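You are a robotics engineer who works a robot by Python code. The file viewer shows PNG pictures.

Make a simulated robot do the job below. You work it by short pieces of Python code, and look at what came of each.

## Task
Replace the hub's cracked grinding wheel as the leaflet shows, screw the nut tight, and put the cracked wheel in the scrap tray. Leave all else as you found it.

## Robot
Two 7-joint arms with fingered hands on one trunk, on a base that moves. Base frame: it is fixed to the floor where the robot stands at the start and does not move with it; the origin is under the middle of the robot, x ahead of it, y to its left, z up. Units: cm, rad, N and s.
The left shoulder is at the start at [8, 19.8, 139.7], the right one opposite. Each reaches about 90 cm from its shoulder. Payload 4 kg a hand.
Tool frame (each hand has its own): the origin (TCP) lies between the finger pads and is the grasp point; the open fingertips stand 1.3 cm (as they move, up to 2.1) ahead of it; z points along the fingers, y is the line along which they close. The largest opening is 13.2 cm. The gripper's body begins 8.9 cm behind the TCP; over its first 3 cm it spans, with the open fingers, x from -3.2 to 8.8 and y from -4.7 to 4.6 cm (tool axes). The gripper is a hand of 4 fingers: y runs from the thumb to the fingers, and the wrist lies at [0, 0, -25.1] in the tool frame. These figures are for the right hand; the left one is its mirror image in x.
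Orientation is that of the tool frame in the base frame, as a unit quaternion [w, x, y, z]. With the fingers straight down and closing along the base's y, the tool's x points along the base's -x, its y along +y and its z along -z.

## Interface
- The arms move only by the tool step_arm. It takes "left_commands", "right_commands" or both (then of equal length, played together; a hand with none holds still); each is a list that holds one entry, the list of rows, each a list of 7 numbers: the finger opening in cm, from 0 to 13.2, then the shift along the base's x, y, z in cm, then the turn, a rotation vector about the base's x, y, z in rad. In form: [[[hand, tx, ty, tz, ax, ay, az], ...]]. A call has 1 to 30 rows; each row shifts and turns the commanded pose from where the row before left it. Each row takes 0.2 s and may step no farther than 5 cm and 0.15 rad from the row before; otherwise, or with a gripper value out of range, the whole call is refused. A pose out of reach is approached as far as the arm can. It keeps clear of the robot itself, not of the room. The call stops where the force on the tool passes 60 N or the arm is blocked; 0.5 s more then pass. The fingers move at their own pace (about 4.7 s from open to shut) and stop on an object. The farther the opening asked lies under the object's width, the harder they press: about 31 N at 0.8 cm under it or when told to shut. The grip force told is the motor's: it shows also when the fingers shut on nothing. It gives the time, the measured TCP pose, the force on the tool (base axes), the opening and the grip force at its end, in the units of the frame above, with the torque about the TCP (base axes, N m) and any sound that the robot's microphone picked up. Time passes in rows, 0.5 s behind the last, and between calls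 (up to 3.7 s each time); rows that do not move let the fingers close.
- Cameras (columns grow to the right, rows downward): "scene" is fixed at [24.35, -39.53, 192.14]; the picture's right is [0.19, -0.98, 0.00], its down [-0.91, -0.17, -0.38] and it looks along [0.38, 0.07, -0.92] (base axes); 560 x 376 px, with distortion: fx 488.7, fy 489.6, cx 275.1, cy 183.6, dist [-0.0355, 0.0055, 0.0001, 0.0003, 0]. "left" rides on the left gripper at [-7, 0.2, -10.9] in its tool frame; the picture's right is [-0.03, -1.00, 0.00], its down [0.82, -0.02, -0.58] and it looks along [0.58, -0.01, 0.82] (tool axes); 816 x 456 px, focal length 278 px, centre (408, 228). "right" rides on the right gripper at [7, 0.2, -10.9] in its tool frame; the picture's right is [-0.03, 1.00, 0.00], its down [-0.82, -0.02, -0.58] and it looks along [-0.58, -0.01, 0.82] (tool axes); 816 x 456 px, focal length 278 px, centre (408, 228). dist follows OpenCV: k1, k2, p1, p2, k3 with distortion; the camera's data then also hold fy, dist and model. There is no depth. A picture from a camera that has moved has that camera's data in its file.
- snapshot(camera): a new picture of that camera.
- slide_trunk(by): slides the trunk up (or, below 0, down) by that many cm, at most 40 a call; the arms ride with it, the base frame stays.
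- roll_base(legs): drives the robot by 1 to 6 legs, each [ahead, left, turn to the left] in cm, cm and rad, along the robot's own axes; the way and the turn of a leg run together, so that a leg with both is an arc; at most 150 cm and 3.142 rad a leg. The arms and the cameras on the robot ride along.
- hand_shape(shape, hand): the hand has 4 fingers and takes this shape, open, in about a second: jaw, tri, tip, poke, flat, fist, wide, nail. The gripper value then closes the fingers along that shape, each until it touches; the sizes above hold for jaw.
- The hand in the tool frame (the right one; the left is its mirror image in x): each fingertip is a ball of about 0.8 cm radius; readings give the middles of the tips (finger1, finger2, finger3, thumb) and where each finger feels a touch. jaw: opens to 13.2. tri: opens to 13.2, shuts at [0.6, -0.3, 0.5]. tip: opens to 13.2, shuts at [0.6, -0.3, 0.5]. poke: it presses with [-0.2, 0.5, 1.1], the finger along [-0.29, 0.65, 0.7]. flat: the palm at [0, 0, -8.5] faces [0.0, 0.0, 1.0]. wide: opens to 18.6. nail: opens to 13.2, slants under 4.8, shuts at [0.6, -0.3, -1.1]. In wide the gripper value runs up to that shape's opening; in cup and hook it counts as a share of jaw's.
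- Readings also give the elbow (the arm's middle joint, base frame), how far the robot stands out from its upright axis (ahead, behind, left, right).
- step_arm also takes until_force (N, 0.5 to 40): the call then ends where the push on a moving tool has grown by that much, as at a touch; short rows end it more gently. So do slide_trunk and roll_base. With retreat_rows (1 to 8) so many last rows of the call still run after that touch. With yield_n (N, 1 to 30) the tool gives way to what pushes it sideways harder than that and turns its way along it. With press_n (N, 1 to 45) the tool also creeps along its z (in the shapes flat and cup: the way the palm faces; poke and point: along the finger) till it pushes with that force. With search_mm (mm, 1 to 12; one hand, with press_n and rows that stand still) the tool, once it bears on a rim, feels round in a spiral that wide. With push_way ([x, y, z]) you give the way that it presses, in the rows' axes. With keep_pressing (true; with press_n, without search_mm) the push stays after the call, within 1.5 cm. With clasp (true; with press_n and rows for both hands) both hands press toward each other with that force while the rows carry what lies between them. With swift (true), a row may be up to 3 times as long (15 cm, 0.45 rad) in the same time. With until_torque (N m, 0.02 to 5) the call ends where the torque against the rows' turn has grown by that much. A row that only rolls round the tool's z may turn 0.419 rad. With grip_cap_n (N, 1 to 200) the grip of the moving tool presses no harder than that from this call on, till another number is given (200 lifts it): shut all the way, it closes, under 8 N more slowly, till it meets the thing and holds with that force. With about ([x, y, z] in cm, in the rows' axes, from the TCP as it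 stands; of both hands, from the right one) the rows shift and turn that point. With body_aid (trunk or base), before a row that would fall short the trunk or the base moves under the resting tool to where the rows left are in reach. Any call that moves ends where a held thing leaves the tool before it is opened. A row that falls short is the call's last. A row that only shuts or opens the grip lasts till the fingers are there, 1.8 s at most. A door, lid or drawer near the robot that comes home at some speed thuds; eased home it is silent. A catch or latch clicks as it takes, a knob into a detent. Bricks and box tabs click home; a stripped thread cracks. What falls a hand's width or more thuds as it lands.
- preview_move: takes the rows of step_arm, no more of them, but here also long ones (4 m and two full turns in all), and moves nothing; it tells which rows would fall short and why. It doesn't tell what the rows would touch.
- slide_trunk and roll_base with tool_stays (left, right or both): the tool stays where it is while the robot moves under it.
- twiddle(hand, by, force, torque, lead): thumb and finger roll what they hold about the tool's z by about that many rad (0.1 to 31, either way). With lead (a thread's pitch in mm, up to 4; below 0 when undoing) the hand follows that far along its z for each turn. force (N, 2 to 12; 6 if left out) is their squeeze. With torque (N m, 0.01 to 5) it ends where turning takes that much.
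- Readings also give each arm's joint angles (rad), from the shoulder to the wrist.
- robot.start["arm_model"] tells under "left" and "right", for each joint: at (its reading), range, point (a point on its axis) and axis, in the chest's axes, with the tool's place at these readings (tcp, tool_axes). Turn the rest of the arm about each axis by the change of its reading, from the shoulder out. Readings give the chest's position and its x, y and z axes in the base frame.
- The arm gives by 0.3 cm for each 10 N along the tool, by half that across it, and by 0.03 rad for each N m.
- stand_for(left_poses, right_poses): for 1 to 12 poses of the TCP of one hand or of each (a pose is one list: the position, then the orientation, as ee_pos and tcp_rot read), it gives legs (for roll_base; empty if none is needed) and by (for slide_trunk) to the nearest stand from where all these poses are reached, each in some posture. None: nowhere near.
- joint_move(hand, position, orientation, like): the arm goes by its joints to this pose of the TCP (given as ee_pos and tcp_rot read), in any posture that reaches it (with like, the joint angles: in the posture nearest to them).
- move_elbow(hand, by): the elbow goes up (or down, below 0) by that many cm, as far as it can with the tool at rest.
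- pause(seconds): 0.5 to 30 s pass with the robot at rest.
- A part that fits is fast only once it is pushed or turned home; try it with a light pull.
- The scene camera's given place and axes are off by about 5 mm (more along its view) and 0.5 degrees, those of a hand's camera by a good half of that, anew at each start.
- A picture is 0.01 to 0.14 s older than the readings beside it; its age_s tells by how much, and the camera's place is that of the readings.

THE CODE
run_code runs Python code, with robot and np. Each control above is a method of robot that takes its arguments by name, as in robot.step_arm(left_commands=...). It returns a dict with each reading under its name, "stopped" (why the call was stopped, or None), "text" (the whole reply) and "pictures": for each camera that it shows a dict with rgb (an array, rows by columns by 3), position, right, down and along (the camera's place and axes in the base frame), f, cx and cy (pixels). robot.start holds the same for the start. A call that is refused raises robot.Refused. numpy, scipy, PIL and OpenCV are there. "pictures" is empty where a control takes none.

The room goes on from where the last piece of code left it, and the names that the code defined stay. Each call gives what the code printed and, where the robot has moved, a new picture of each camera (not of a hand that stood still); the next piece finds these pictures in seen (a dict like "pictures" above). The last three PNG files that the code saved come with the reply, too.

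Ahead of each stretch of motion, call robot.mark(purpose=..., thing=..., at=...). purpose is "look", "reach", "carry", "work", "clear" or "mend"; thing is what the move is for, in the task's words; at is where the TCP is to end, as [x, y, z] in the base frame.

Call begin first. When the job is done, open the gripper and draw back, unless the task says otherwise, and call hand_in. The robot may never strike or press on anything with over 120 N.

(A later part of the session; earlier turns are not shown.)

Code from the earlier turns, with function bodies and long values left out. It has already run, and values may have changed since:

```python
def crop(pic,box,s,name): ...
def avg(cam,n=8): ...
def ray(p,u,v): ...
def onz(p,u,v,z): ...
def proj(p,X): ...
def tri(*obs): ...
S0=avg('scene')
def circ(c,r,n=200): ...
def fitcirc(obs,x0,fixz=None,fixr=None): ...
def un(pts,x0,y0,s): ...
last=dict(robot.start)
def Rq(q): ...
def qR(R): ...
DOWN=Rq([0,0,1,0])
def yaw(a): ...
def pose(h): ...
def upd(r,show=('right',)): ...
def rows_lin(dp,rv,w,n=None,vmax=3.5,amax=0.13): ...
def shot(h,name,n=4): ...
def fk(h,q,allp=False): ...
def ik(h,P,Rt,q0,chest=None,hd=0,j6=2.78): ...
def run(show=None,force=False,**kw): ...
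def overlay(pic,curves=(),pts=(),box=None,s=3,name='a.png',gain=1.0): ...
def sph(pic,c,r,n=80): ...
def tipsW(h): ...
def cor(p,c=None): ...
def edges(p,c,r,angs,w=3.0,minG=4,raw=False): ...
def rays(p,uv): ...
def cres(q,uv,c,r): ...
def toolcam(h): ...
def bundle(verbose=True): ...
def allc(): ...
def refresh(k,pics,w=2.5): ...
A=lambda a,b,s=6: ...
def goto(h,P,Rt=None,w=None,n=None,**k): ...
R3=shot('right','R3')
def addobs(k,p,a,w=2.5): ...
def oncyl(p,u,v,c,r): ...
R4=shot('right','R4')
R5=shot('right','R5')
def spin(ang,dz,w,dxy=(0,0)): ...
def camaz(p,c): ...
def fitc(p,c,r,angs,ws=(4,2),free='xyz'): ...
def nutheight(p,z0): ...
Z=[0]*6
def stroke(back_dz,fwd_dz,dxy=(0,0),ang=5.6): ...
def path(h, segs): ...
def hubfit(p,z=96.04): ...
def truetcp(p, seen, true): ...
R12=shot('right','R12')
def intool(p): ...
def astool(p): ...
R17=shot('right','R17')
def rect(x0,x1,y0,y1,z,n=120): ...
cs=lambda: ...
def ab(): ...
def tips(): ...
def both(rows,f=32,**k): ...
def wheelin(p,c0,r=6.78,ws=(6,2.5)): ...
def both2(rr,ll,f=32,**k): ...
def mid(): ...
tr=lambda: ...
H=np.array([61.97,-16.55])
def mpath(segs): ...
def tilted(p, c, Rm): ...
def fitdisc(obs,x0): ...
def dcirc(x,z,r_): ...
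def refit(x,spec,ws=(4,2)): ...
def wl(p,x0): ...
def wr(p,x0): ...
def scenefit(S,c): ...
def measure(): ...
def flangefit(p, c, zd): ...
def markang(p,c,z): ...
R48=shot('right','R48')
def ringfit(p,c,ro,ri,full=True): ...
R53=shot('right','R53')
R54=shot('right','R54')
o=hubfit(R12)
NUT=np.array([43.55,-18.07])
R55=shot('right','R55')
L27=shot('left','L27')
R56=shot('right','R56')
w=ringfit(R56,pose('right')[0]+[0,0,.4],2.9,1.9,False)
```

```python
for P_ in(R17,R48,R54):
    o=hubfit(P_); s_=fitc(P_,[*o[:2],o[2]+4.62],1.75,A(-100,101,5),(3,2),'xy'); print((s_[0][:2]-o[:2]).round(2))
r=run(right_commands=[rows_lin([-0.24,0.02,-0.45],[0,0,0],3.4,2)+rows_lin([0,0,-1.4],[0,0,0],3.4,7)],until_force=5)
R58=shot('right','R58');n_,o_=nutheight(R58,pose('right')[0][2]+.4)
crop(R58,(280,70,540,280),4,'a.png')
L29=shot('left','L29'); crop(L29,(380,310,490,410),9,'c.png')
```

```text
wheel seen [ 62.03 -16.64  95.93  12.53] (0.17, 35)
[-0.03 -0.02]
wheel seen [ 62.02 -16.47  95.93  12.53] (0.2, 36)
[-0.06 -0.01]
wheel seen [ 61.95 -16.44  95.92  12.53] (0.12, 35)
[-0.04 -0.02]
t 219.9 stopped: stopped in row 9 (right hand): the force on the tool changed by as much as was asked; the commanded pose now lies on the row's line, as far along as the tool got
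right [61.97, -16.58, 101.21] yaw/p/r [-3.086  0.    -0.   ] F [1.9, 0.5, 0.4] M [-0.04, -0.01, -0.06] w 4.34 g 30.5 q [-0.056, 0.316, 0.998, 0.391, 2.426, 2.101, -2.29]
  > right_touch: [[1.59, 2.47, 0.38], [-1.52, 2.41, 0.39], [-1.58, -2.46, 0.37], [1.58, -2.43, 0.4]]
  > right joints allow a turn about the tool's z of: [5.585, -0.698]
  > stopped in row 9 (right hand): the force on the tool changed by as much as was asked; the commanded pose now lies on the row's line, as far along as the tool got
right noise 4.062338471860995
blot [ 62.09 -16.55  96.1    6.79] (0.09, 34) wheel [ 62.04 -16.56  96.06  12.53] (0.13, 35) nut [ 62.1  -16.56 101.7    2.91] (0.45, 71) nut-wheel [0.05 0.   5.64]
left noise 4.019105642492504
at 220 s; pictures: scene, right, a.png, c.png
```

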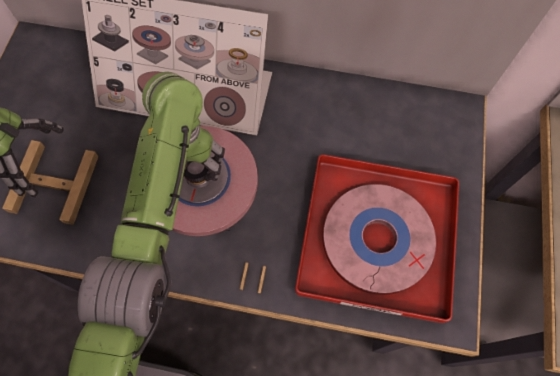

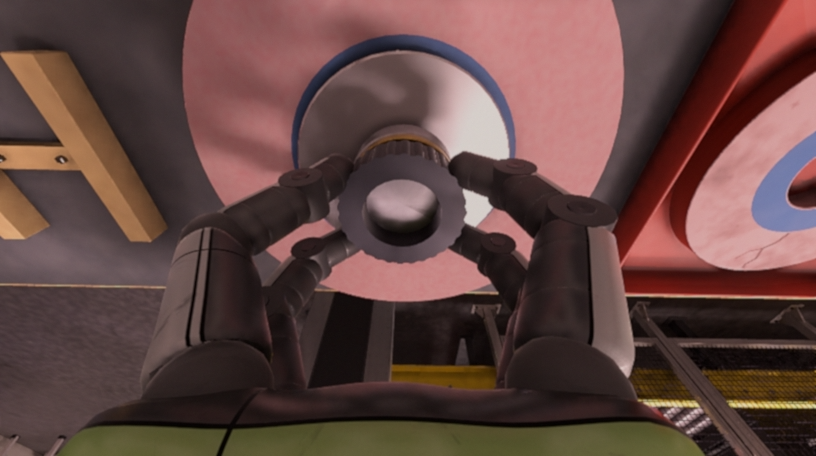

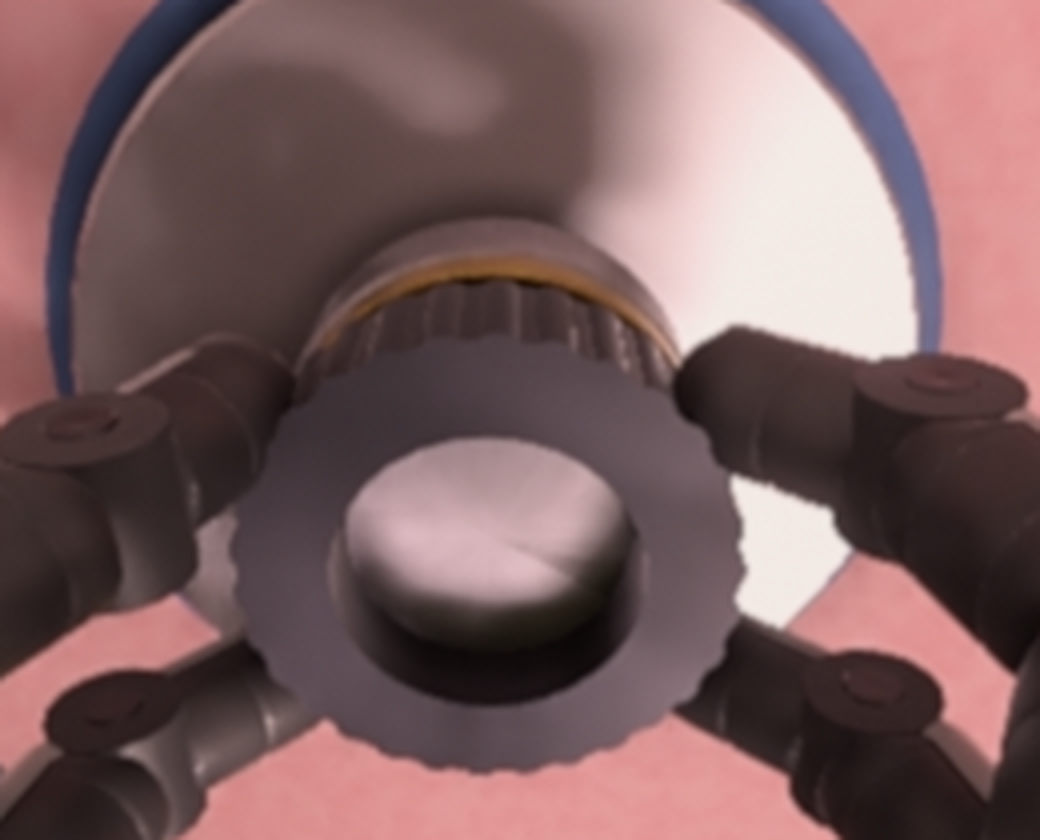

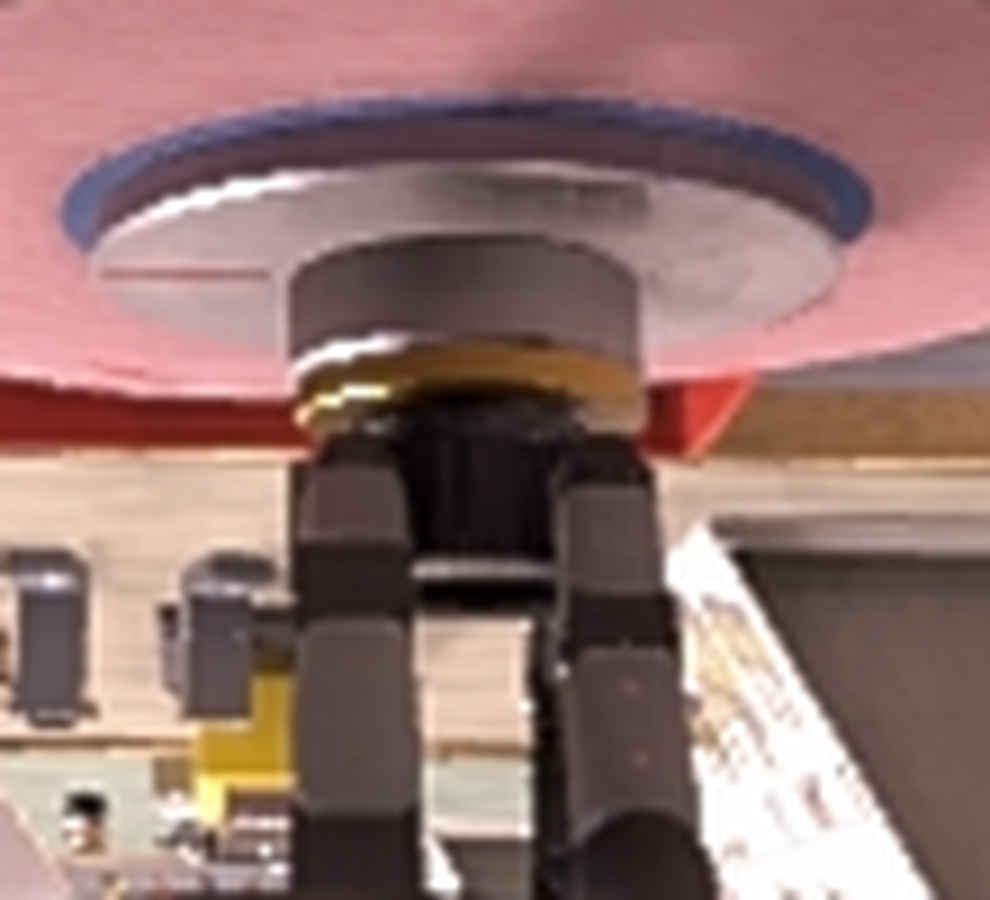

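```python
robot.mark(purpose='work',thing='nut',at=[*H,100.4])
for ang in(5.5,5.3,5.1):
    rows=spin(-ang,-0.28,3.4)
    rows[0][3]-=0.08
    if 'short' not in robot.preview_move(right_commands=[rows])['text']:break
print(ang)
r=run(right_commands=[rows],until_torque=0.7); done=ang
R59=shot('right','R59');n_,o_=nutheight(R59,pose('right')[0][2]+.4)
crop(R59,(280,70,540,280),4,'a.png')
```

```text
5.5
t 223.2 stopped: None
right [61.99, -16.52, 101.16] yaw/p/r [-2.308e+00 -1.000e-03 -2.000e-03] F [1.1, 0.9, 3.6] M [0.03, -0.03, 0.07] w 4.34 g 31.0 q [-0.056, 0.553, 0.234, 1.134, 2.171, 2.48, 2.962]
  > right_touch: [[1.56, 2.49, 0.42], [-1.61, 2.42, 0.39], [-1.6, -2.45, 0.46], [1.58, -2.34, 0.41]]
  > right joints allow a turn about the tool's z of: [0.0, -6.283]
right noise 4.141477446757562
blot [ 62.17 -16.42  95.97   6.79] (0.08, 34) wheel [ 62.14 -16.46  95.92  12.53] (0.1, 35) nut [ 62.17 -16.43 101.45   2.91] (0.41, 74) nut-wheel [0.03 0.03 5.53]
at 223 s; pictures: scene, right, a.png
```

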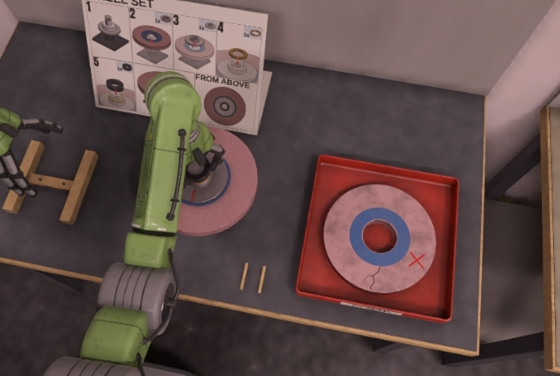

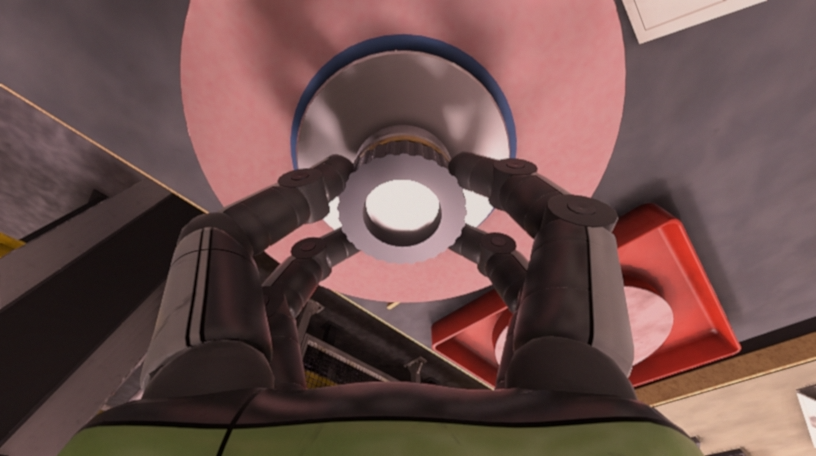

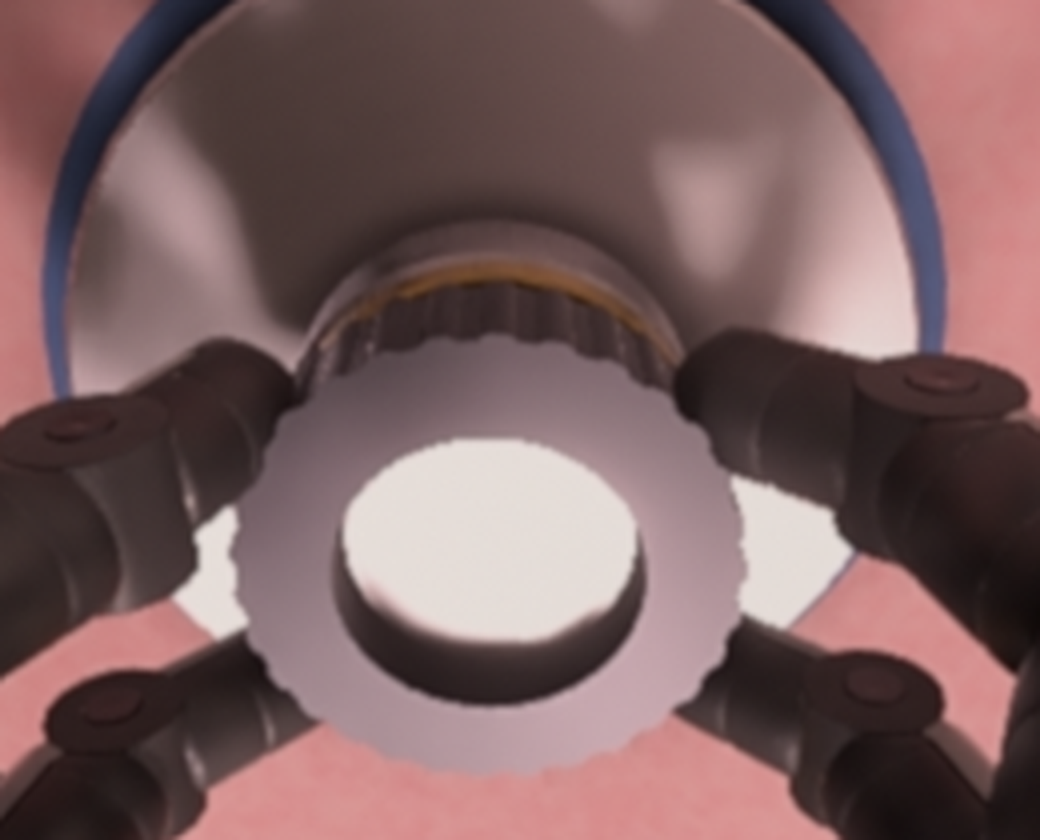

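```python
def tstroke(back,fwd,bdz=0,tq=0.7):
    run(right_commands=[[[5.7]+Z]+spin(back,bdz,5.7)+[[3.4]+Z]])
    return run(right_commands=[spin(-fwd,-0.15*fwd/6.283,3.4)],until_torque=tq)
hprev=5.53
for i in range(4):
    r=tstroke(6.0 if i==0 else 5.85,5.85,0.08 if i==0 else 0); done+=5.85
    R60=shot('right','R60',2);n_,o_=nutheight(R60,pose('right')[0][2]+.4); h_=n_[2]-o_[2]
    bad=r['stopped'] or hprev-h_<0.05; hprev=h_
    if bad:break
print(done); crop(R60,(280,70,540,280),4,'a.png')
```

```text
t 230.0 stopped: None
right [61.77, -16.63, 100.98] yaw/p/r [-2.589e+00 -2.000e-03 -1.000e-03] F [-0.8, -2.8, -1.1] M [-0.03, -0.01, 0.04] w 4.27 g 31.3 q [-0.056, 0.309, 0.99, 0.403, 2.424, 2.096, -2.786]
  > right_touch: [[1.67, 2.51, 0.5], [-1.56, 2.32, 0.42], [-1.49, -2.32, 0.42], [1.71, -2.51, 0.33]]
  > right joints allow a turn about the tool's z of: [5.934, -0.175]
t 233.5 stopped: None
right [61.82, -16.72, 100.81] yaw/p/r [-2.161  0.003 -0.004] F [-3.0, -2.0, 0.3] M [0.04, -0.09, 0.03] w 4.29 g 31.2 q [-0.056, 0.567, 0.194, 1.159, 2.169, 2.478, 2.815]
  > right_touch: [[1.79, 2.49, 0.44], [-1.57, 2.4, 0.41], [-1.54, -2.24, 0.47], [1.56, -2.44, 0.39]]
  > right joints allow a turn about the tool's z of: [0.175, -6.109]
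right noise 0.538421536377709
blot [ 62.06 -16.55  96.05   6.79] (0.09, 34) wheel [ 62.05 -16.58  95.98  12.53] (0.16, 33) nut [ 62.04 -16.56 101.38   2.91] (0.37, 73) nut-wheel [-0.01  0.02  5.39]
t 238.7 stopped: None
right [61.97, -16.53, 100.79] yaw/p/r [-2.587e+00  2.000e-03 -1.000e-03] F [0.1, -0.2, -0.1] M [0.01, 0.02, 0.01] w 4.39 g 31.5 q [-0.056, 0.321, 0.962, 0.419, 2.424, 2.1, -2.786]
  > right_touch: [[1.65, 2.53, 0.39], [-1.6, 2.53, 0.47], [-1.6, -2.41, 0.46], [1.6, -2.4, 0.41]]
  > right joints allow a turn about the tool's z of: [5.934, -0.175]
t 242.2 stopped: None
right [61.95, -16.39, 100.79] yaw/p/r [-2.154e+00 -1.000e-03 -2.000e-03] F [1.1, 0.1, 0.0] M [-0.03, -0.03, 0.01] w 4.38 g 31.4 q [-0.056, 0.564, 0.194, 1.159, 2.18, 2.468, 2.819]
  > right_touch: [[1.56, 2.53, 0.4], [-1.6, 2.53, 0.39], [-1.62, -2.41, 0.35], [1.59, -2.37, 0.37]]
  > right joints allow a turn about the tool's z of: [0.175, -6.109]
right noise 2.33369927832244
blot [ 62.05 -16.49  96.11   6.79] (0.08, 34) wheel [ 62.05 -16.54  96.05  12.53] (0.12, 34) nut [ 62.04 -16.49 101.3    2.91] (0.33, 74) nut-wheel [-0.01  0.06  5.25]
t 247.5 stopped: None
right [61.91, -16.52, 100.75] yaw/p/r [-2.584  0.003 -0.003] F [-0.9, -0.9, 0.1] M [-0.06, 0.01, 0.08] w 4.33 g 30.9 q [-0.056, 0.321, 0.937, 0.449, 2.419, 2.108, -2.796]
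  > right_touch: [[1.62, 2.57, 0.46], [-1.53, 2.4, 0.36], [-1.62, -2.31, 0.45], [1.62, -2.43, 0.47]]
  > right joints allow a turn about the tool's z of: [5.934, -0.175]
t 251.0 stopped: None
right [61.95, -16.54, 100.62] yaw/p/r [-2.159e+00  4.000e-03 -2.000e-03] F [-2.7, -2.6, 0.0] M [-0.13, -0.05, 0.03] w 4.31 g 31.4 q [-0.056, 0.572, 0.175, 1.164, 2.189, 2.459, 2.829]
  > right_touch: [[1.55, 2.46, 0.41], [-1.59, 2.37, 0.37], [-1.63, -2.33, 0.4], [1.67, -2.42, 0.42]]
  > right joints allow a turn about the tool's z of: [0.175, -6.109]
right noise 2.025544931057218
blot [ 62.03 -16.51  96.13   6.79] (0.08, 34) wheel [ 62.03 -16.55  96.06  12.53] (0.19, 33) nut [ 62.02 -16.5  101.17   2.91] (0.34, 74) nut-wheel [-0.01  0.05  5.12]
t 256.9 stopped: None
right [61.89, -16.5, 100.62] yaw/p/r [-2.587e+00 -1.000e-03 -2.000e-03] F [-2.0, -2.6, 0.2] M [-0.02, 0.01, 0.05] w 4.44 g 31.2 q [-0.058, 0.326, 0.913, 0.471, 2.412, 2.115, -2.798]
  > right_touch: [[1.58, 2.61, 0.39], [-1.64, 2.4, 0.36], [-1.63, -2.41, 0.33], [1.55, -2.38, 0.35]]
  > right joints allow a turn about the tool's z of: [5.934, -0.349]
t 260.4 stopped: None
right [61.95, -16.58, 100.57] yaw/p/r [-2.159e+00 -1.000e-03 -2.000e-03] F [1.1, -2.3, -0.5] M [-0.03, -0.03, 0.04] w 4.44 g 31.0 q [-0.056, 0.574, 0.169, 1.161, 2.196, 2.445, 2.841]
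  > right_touch: [[1.59, 2.45, 0.39], [-1.58, 2.36, 0.4], [-1.59, -2.35, 0.37], [1.63, -2.42, 0.38]]
  > right joints allow a turn about the tool's z of: [0.175, -6.109]
right noise 1.3518948515078546
blot [ 62.1  -16.54  96.04   6.79] (0.06, 34) wheel [ 62.09 -16.59  95.98  12.53] (0.21, 34) nut [ 62.08 -16.55 100.95   2.91] (0.42, 74) nut-wheel [-0.01  0.04  4.97]
28.9
at 260 s; pictures: scene, right, a.png
```

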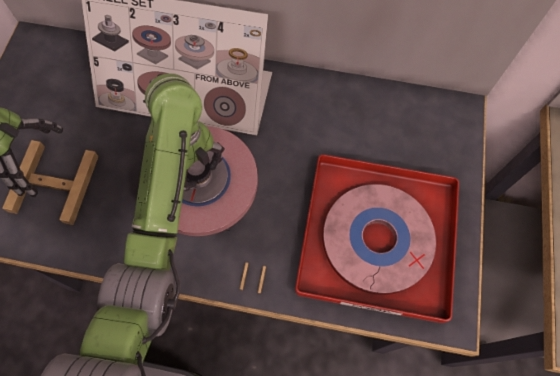

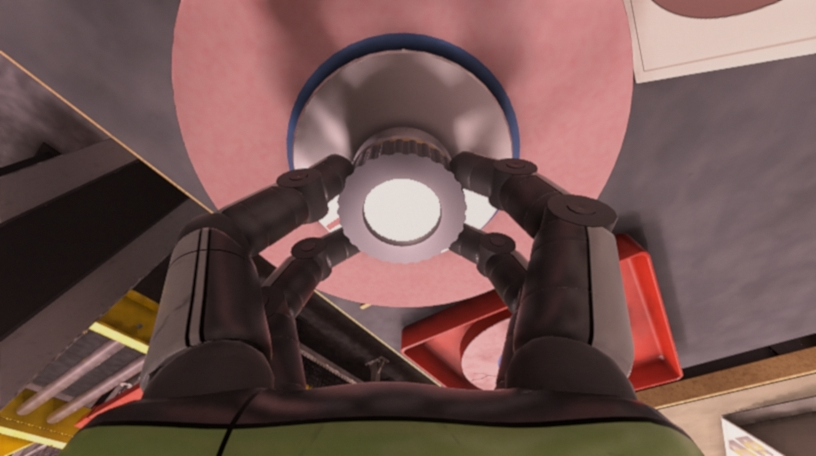

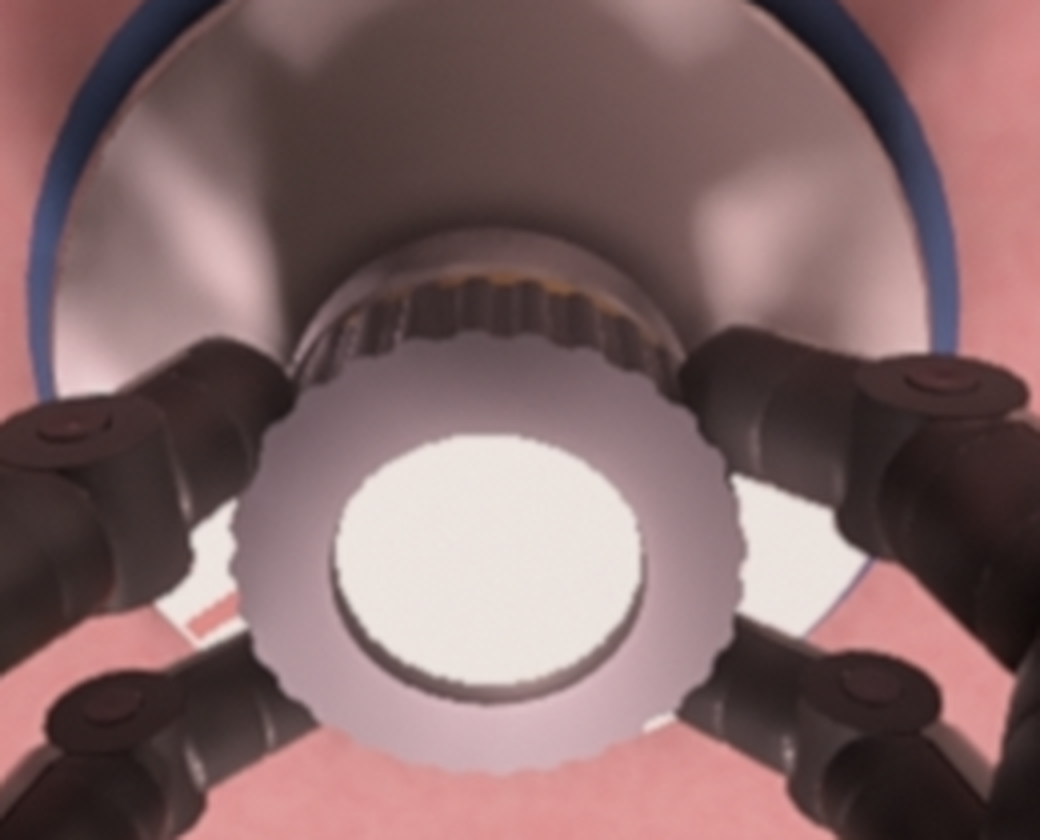

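```python
run(right_commands=[[[5.7]+Z]+spin(5.85,-0.05,5.7)+[[3.0]+Z]])
y0=(pose('right')[1]*DOWN.inv()).as_euler('zyx')[0]
R61=shot('right','R61',2)
rows=spin(-1.6,-0.04,3.0)+[[3.0,0,0,-0.004,0,0,-0.17]]*25
r=run(right_commands=[rows],until_torque=0.7); tips()
y1=(pose('right')[1]*DOWN.inv()).as_euler('zyx')[0]; print('turned',(y0-y1)%(2*np.pi))
R62=shot('right','R62');n_,o_=nutheight(R62,pose('right')[0][2]+.4)
crop(R61,(310,110,500,280),5,'b.png');crop(R62,(310,110,500,280),5,'a.png')
```

```text
t 265.9 stopped: None
right [61.95, -16.6, 100.31] yaw/p/r [-2.584e+00 -2.000e-03 -1.000e-03] F [-0.1, -0.8, -0.1] M [-0.02, 0.0, 0.05] w 4.3 g 31.4 q [-0.058, 0.319, 0.906, 0.485, 2.419, 2.107, -2.794]
  > right_touch: [[1.67, 2.5, 0.49], [-1.6, 2.34, 0.42], [-1.62, -2.24, 0.46], [1.68, -2.35, 0.37]]
  > right joints allow a turn about the tool's z of: [5.934, -0.349]
right noise 4.811712568799449
t 270.2 stopped: stopped in row 19 (right hand): the torque grew by the amount asked; the commanded pose is now the measured one
right [61.99, -16.53, 100.23] yaw/p/r [-0.235  0.006  0.001] F [3.3, -1.5, 0.4] M [0.04, -0.04, -0.18] w 4.3 g 31.4 q [-0.054, 0.487, 0.382, 0.991, 2.255, 2.368, 0.97]
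  > right_touch: [[1.57, 2.43, 0.42], [-1.65, 2.31, 0.35], [-1.67, -2.36, 0.46], [1.61, -2.45, 0.41]]
  > right joints allow a turn about the tool's z of: [2.094, -4.189]
  > stopped in row 19 (right hand): the torque grew by the amount asked; the commanded pose is now the measured one
right [[1.83, 2.87, 0.36], [-1.83, 2.79, 0.36], [-1.79, -2.69, 0.34], [1.87, -2.84, 0.39]]
left [[-1.82, 7.37, 0.52], [1.74, 7.39, 0.52], [1.8, -7.36, 0.49], [-1.87, -7.33, 0.52]]
turned 3.9335849396348976
right noise 5.121305245525397
blot [ 61.98 -16.44  96.01   6.79] (0.09, 34) wheel [ 62.02 -16.45  95.95  12.53] (0.1, 33) nut [ 61.95 -16.46 100.8    2.91] (0.4, 71) nut-wheel [-0.07 -0.    4.84]
at 270 s; pictures: scene, right, b.png, a.png
```

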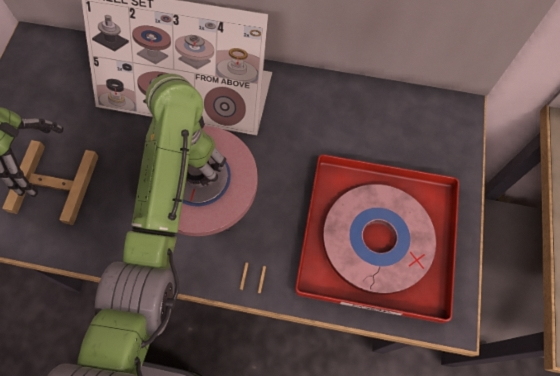

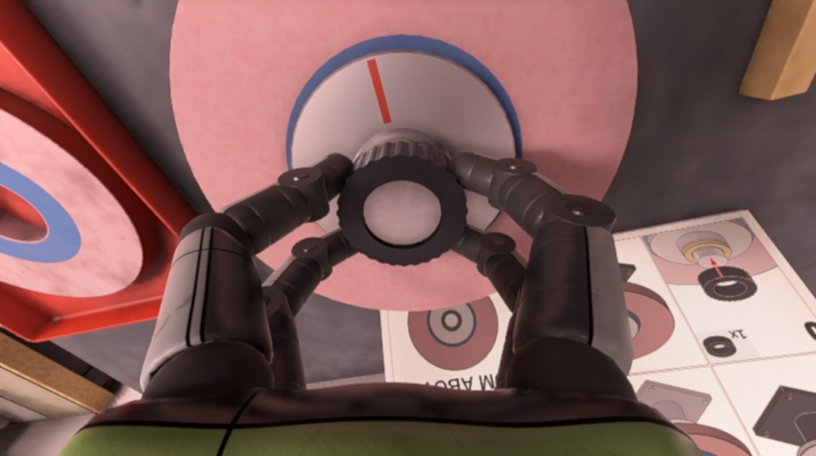

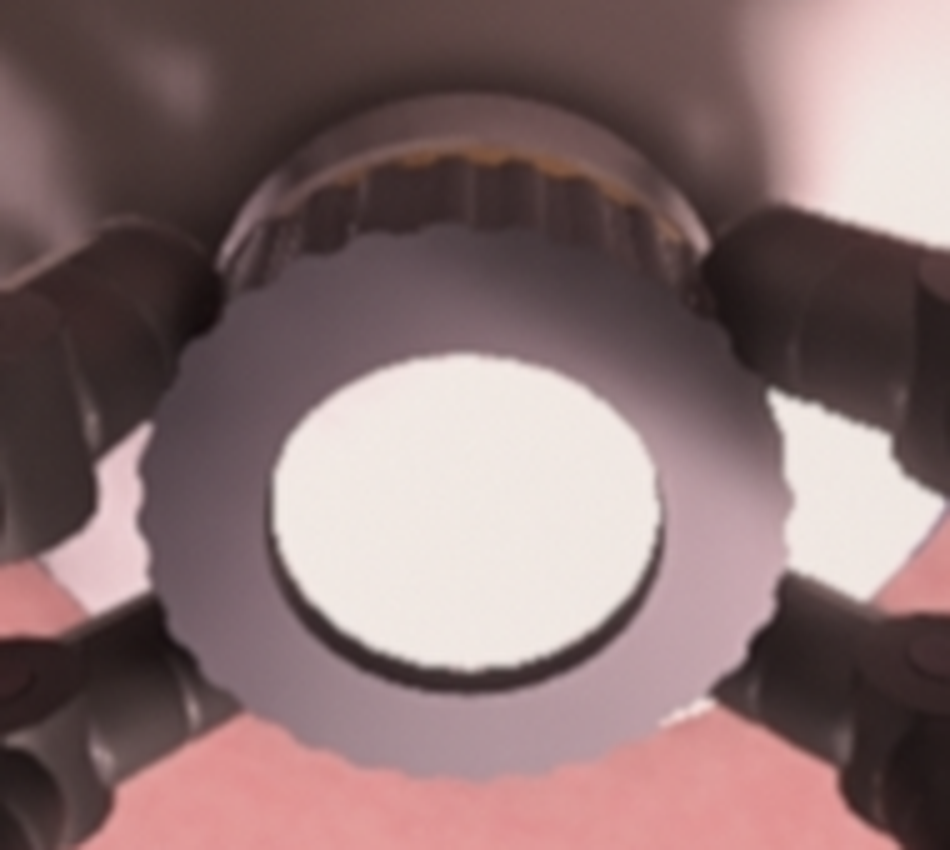

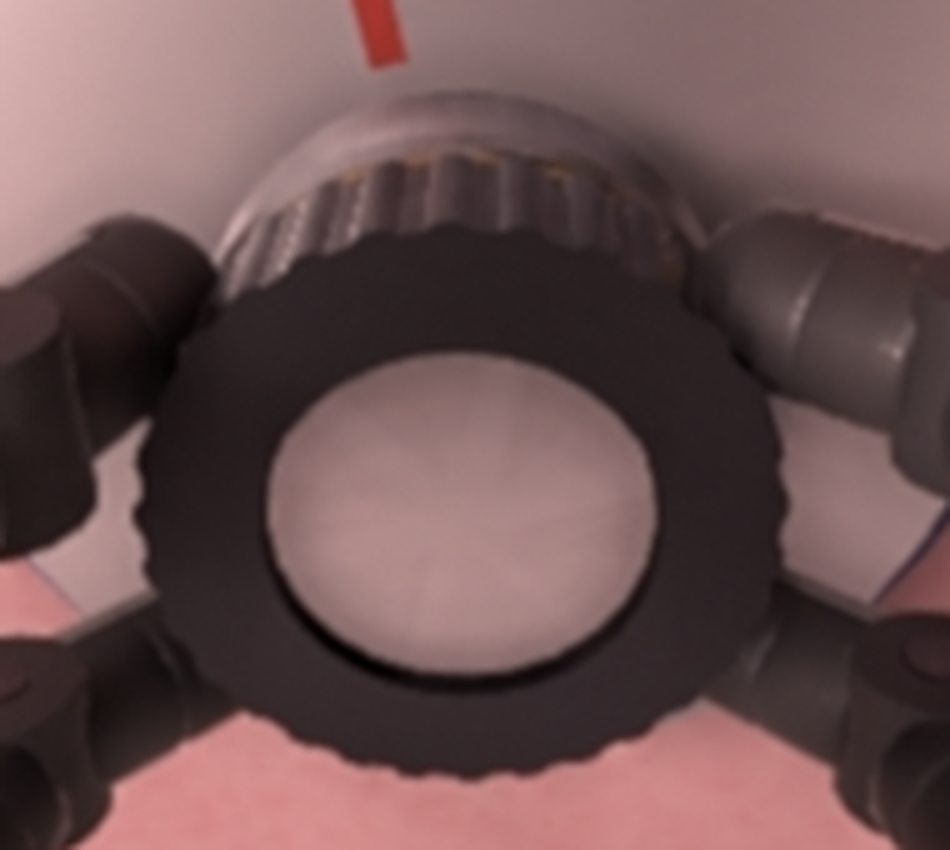

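```python
def knurl(p,c):
    a=camaz(p,c)+A(70,291,1.0); q=cor(p); uv=edges(p,c,2.91,a,2.5); d=rays(q,uv); X=q['position']+d*((c[2]-q['position'][2])/d[:,2])[:,None]-c
    th=np.arctan2(X[:,1],X[:,0]); rr_=np.hypot(X[:,0],X[:,1]); rr_-=rr_.mean()
    S_=[np.mean(rr_*np.exp(1j*k*th)) for k in range(20,45)]; k=int(np.argmax(np.abs(S_))); print('  knurls',k+20,'phase rad',round(np.angle(S_[k])/(k+20),3),'amp',round(abs(S_[k]),3))
knurl(R62,n_[:3])
r=run(right_commands=[[[3.0,0,0,0,0,0,-0.025]]*10],until_torque=1.25)
y2=(pose('right')[1]*DOWN.inv()).as_euler('zyx')[0]; print('turned',y1-y2)
R63=shot('right','R63');n_,o_=nutheight(R63,pose('right')[0][2]+.5);knurl(R63,n_[:3])
print('start');n0,_=nutheight(R3,100.9);knurl(R3,n0[:3])
crop(R63,(310,110,500,280),5,'a.png')
```

```text
knurls 30 phase rad -0.036 amp 0.017
t 273.9 stopped: None
right [61.96, -16.55, 100.24] yaw/p/r [-0.46   0.005  0.003] F [1.5, -1.5, -2.5] M [0.01, -0.06, 0.62] w 4.3 g 30.8 q [-0.054, 0.496, 0.358, 1.016, 2.246, 2.384, 1.185]
  > right_touch: [[1.6, 2.5, 0.36], [-1.47, 2.52, 0.38], [-1.58, -2.27, 0.46], [1.61, -2.37, 0.42]]
  > right joints allow a turn about the tool's z of: [1.745, -4.363]
turned 0.22533046639571436
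right noise 3.7098934207848058
blot [ 62.12 -16.51  95.94   6.79] (0.07, 34) wheel [ 62.14 -16.51  95.89  12.53] (0.15, 34) nut [ 62.1  -16.54 100.71   2.91] (0.37, 66) nut-wheel [-0.04 -0.03  4.82]
  knurls 30 phase rad 0.007 amp 0.016
start
blot [ 61.95 -16.55  96.08   6.79] (0.09, 34) wheel [ 61.93 -16.57  96.    12.53] (0.11, 36) nut [ 61.94 -16.54 100.82   2.91] (0.35, 74) nut-wheel [0.   0.02 4.83]
  knurls 30 phase rad -0.104 amp 0.017
at 274 s; pictures: scene, right, a.png
```

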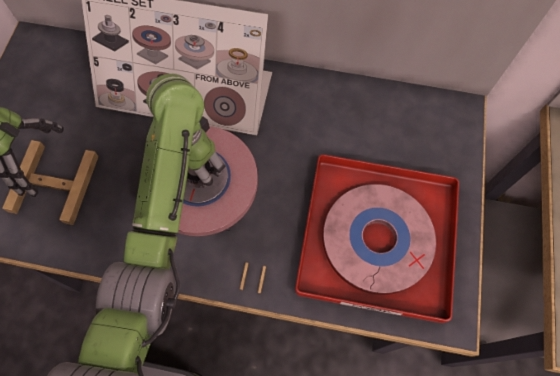

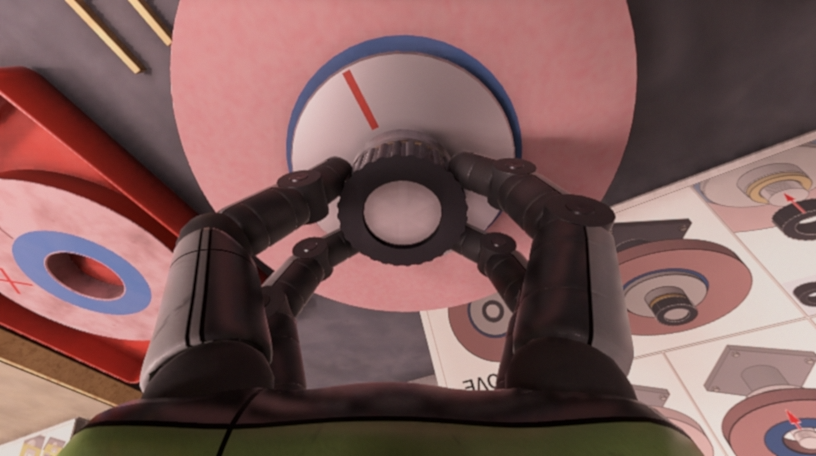

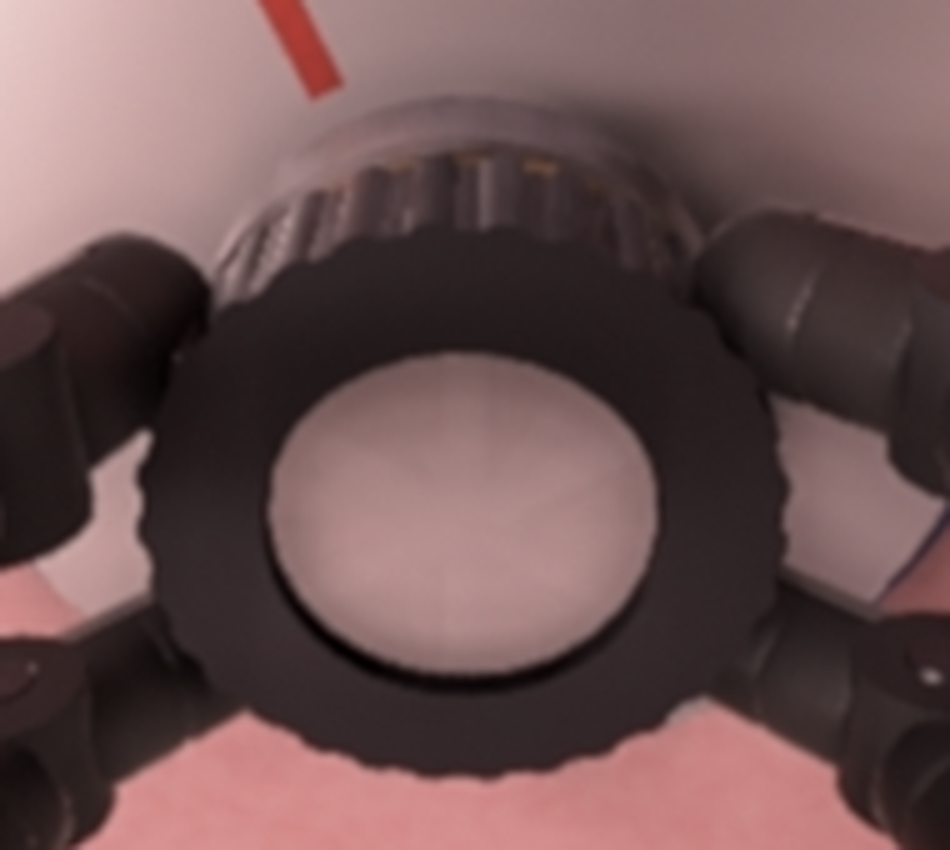

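```python
r=run(right_commands=[[[3.0,0,0,0,0,0,-0.03]]*7],until_torque=0.75); tips()
y3=(pose('right')[1]*DOWN.inv()).as_euler('zyx')[0]; print('turned',y2-y3)
R64=shot('right','R64');n_,o_=nutheight(R64,pose('right')[0][2]+.5);knurl(R64,n_[:3])
crop(R64,(310,110,500,280),5,'a.png')
```

```text
t 276.8 stopped: stopped in row 7 (right hand): the torque grew by the amount asked; the commanded pose is now the measured one
right [61.97, -16.56, 100.23] yaw/p/r [-0.614  0.003  0.003] F [0.5, -2.9, 0.1] M [0.02, -0.09, 0.46] w 4.33 g 31.2 q [-0.052, 0.504, 0.335, 1.031, 2.246, 2.384, 1.337]
  > right_touch: [[1.61, 2.49, 0.38], [-1.47, 2.47, 0.44], [-1.54, -2.31, 0.4], [1.74, -2.39, 0.43]]
  > right joints allow a turn about the tool's z of: [1.571, -4.538]
  > stopped in row 7 (right hand): the torque grew by the amount asked; the commanded pose is now the measured one
right [[1.8, 2.93, 0.42], [-1.83, 2.79, 0.36], [-1.79, -2.69, 0.34], [1.96, -2.85, 0.43]]
left [[-1.82, 7.37, 0.52], [1.74, 7.39, 0.52], [1.8, -7.36, 0.49], [-1.87, -7.33, 0.52]]
turned 0.15387025822499845
right noise 3.206583462734141
blot [ 62.08 -16.49  95.95   6.79] (0.09, 34) wheel [ 62.12 -16.49  95.91  12.53] (0.12, 34) nut [ 62.05 -16.51 100.75   2.91] (0.44, 73) nut-wheel [-0.07 -0.02  4.84]
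  knurls 30 phase rad 0.049 amp 0.015
at 277 s; pictures: scene, right, a.png
```

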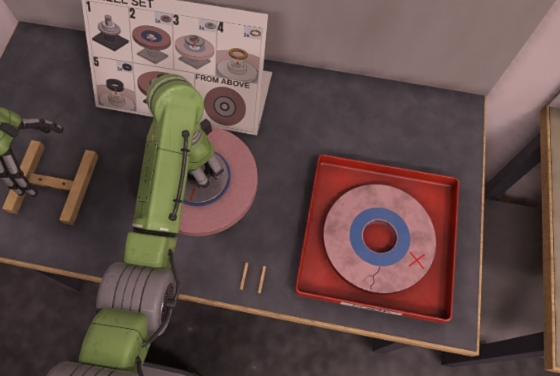

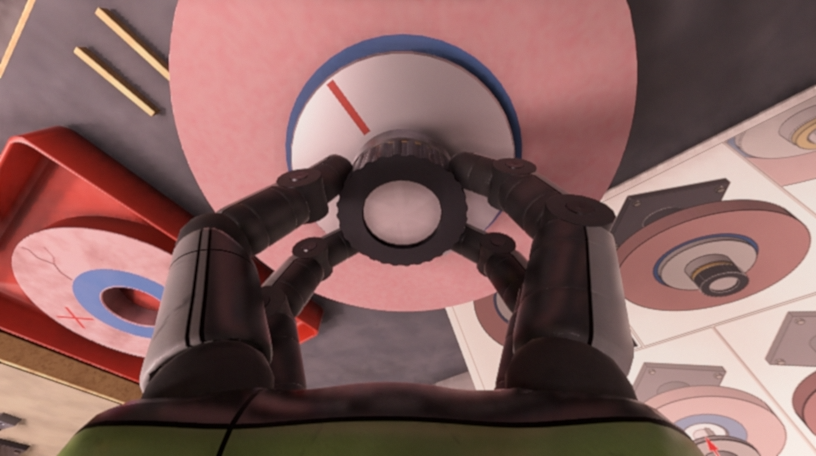

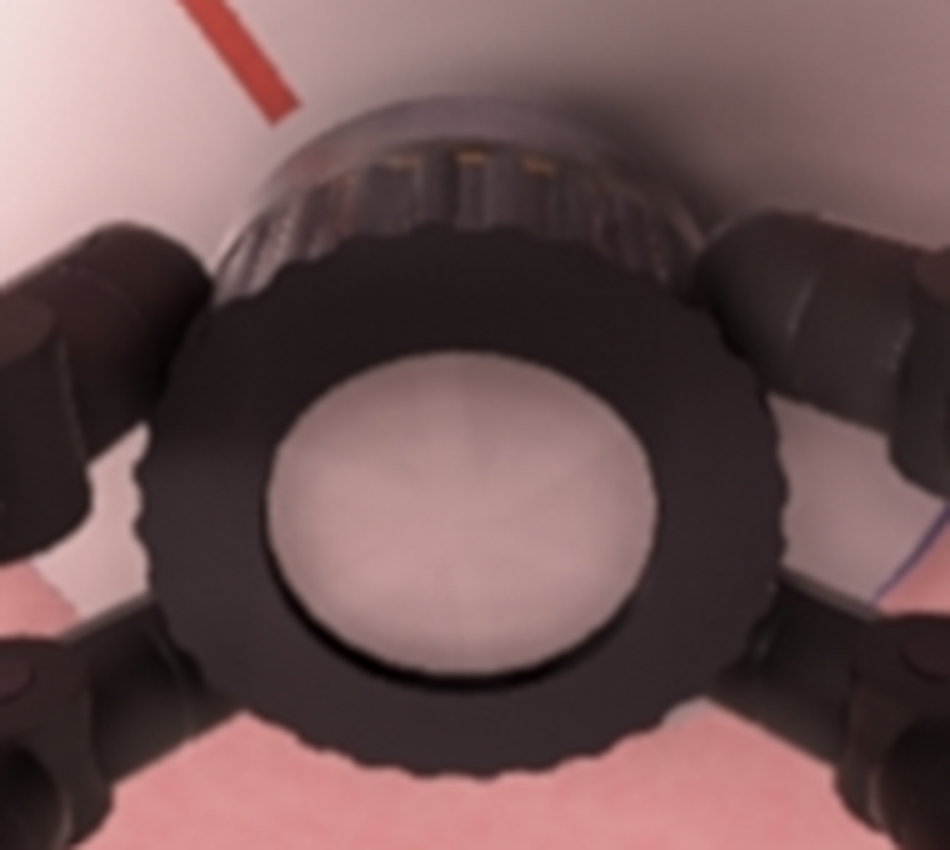

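```python
r=run(right_commands=[[[3.0,0,0,0,0,0,-0.03]]*7],until_torque=1.35); tips()
y4=(pose('right')[1]*DOWN.inv()).as_euler('zyx')[0]; print('turned',y3-y4)
R65=shot('right','R65');n_,o_=nutheight(R65,pose('right')[0][2]+.5);knurl(R65,n_[:3])
crop(R65,(310,110,500,280),5,'a.png')
for P_ in(R4,R5): n0,_=nutheight(P_,100.9);knurl(P_,n0[:3])
```

```text
t 279.5 stopped: None
right [61.96, -16.61, 100.24] yaw/p/r [-0.795  0.006  0.007] F [2.4, -1.7, -1.2] M [-0.01, -0.05, 1.39] w 4.34 g 30.9 q [-0.054, 0.51, 0.316, 1.051, 2.238, 2.396, 1.51]
  > right_touch: [[1.59, 2.57, 0.46], [-1.59, 2.5, 0.46], [-1.51, -2.42, 0.4], [1.61, -2.54, 0.43]]
  > right joints allow a turn about the tool's z of: [1.396, -4.712]
right [[1.84, 2.75, 0.33], [-1.83, 2.79, 0.36], [-1.79, -2.69, 0.34], [1.96, -2.85, 0.43]]
left [[-1.82, 7.37, 0.52], [1.74, 7.39, 0.52], [1.8, -7.36, 0.49], [-1.87, -7.33, 0.52]]
turned 0.18106229762931303
right noise 2.142202246278661
blot [ 61.98 -16.46  96.01   6.79] (0.1, 34) wheel [ 62.   -16.49  95.97  12.53] (0.11, 35) nut [ 61.97 -16.48 100.78   2.91] (0.36, 72) nut-wheel [-0.03  0.02  4.81]
  knurls 30 phase rad -0.075 amp 0.017
blot [ 61.96 -16.69  96.02   6.79] (0.09, 34) wheel [ 61.93 -16.74  95.97  12.53] (0.1, 33) nut [ 61.99 -16.66 100.89   2.91] (0.36, 71) nut-wheel [0.06 0.08 4.92]
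  knurls 30 phase rad 0.104 amp 0.014
blot [ 62.09 -16.54  96.1    6.79] (0.08, 34) wheel [ 62.1  -16.62  96.06  12.53] (0.12, 36) nut [ 62.07 -16.5  100.96   2.91] (0.41, 72) nut-wheel [-0.03  0.12  4.9 ]
  knurls 30 phase rad -0.029 amp 0.017
at 279 s; pictures: scene, right, a.png
```

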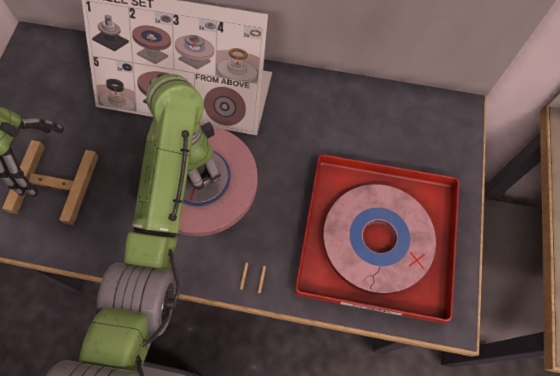

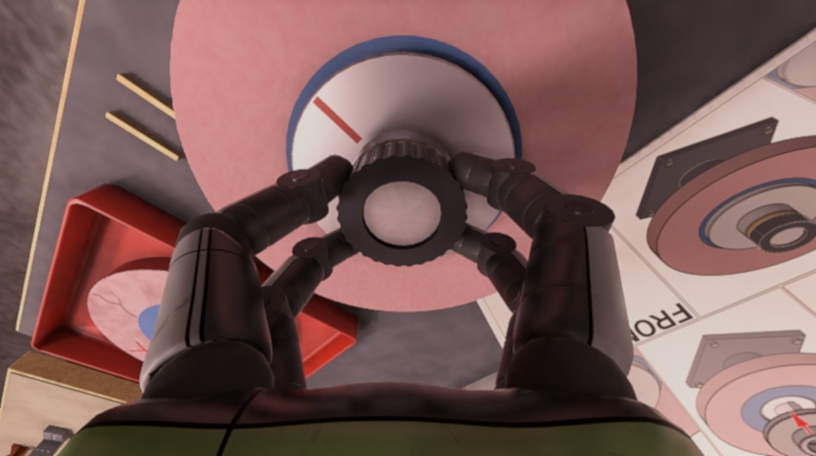

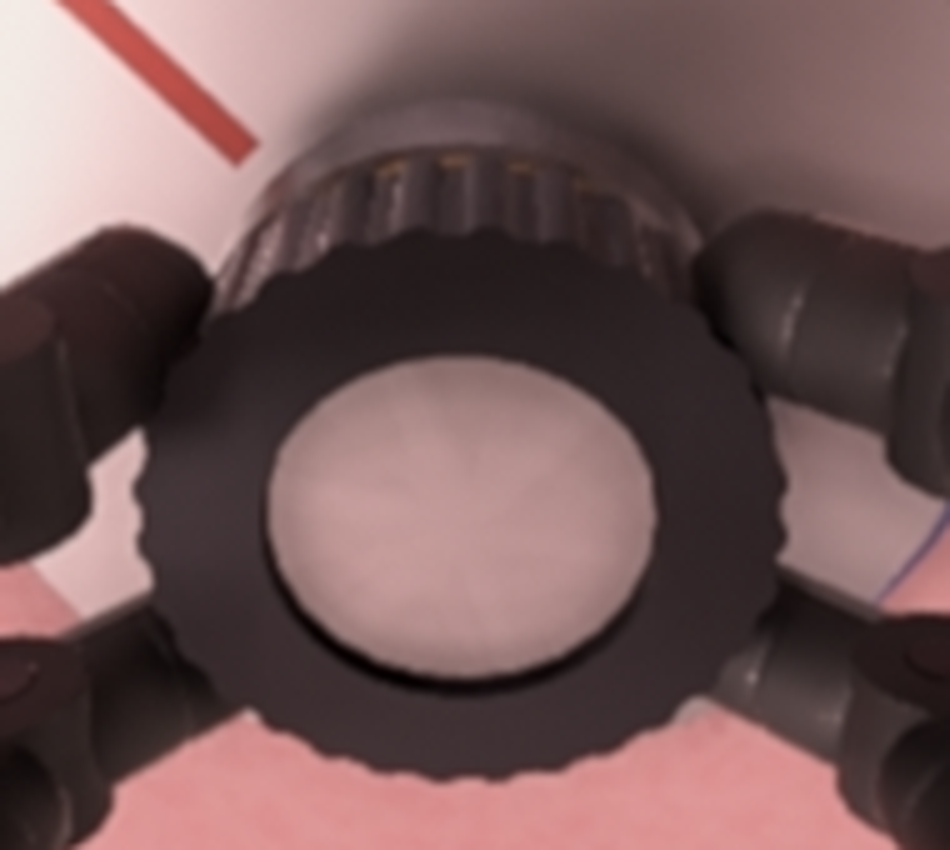

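```python
robot.mark(purpose='clear',thing='nut',at=[42,-30,102])
r=run(right_commands=[[[7.0]+Z]+path('right',[([*H,104.5],None,10,2),([55,-20,105.5],0.3,13.2,3),([42,-30,102],yaw(0),13.2,5)])])
R66=shot('right','R66'); L30=shot('left','L30'); S11=avg('scene',6)
crop(S11,(130,115,270,245),8,'a.png'); crop(L30,(340,270,530,400),6,'b.png')
df=np.abs(S11['rgb'].astype(int)-S0['rgb']).clip(0,80)*3; crop(df.astype(np.uint8),(0,0,560,376),2,'c.png')
print(fitc(S0,[*H,100.87],2.9,A(-70,120,4),(2,1.5),'xy'),fitc(S11,[*H,100.87],2.9,A(-70,120,4),(2,1.5),'xy')); scenefit(S11,[*H,96.04])
```

```text
t 284.0 stopped: None
right [41.97, -29.98, 102.18] yaw/p/r [-0.048 -0.002 -0.   ] F [0.4, 0.1, -0.2] M [0.0, 0.0, 0.0] w 13.19 g 0.0 q [0.309, -0.586, 1.368, 1.154, 2.155, 2.506, 0.319]
  > right joints allow a turn about the tool's z of: [2.967, -1.396]
right noise 3.8761807378841326
left noise 4.079921410154515
scene noise 0.6644911899445575
(array([ 61.9310836, -16.5227819, 100.87     ,   2.9      ]), 0.01, 48) (array([ 61.9178308, -16.531481 , 100.87     ,   2.9      ]), 0.01, 48)
  scene sees [ 61.98 -16.48] [ 61.99 -16.53]
at 284 s; pictures: scene, right, a.png, b.png, c.png
```

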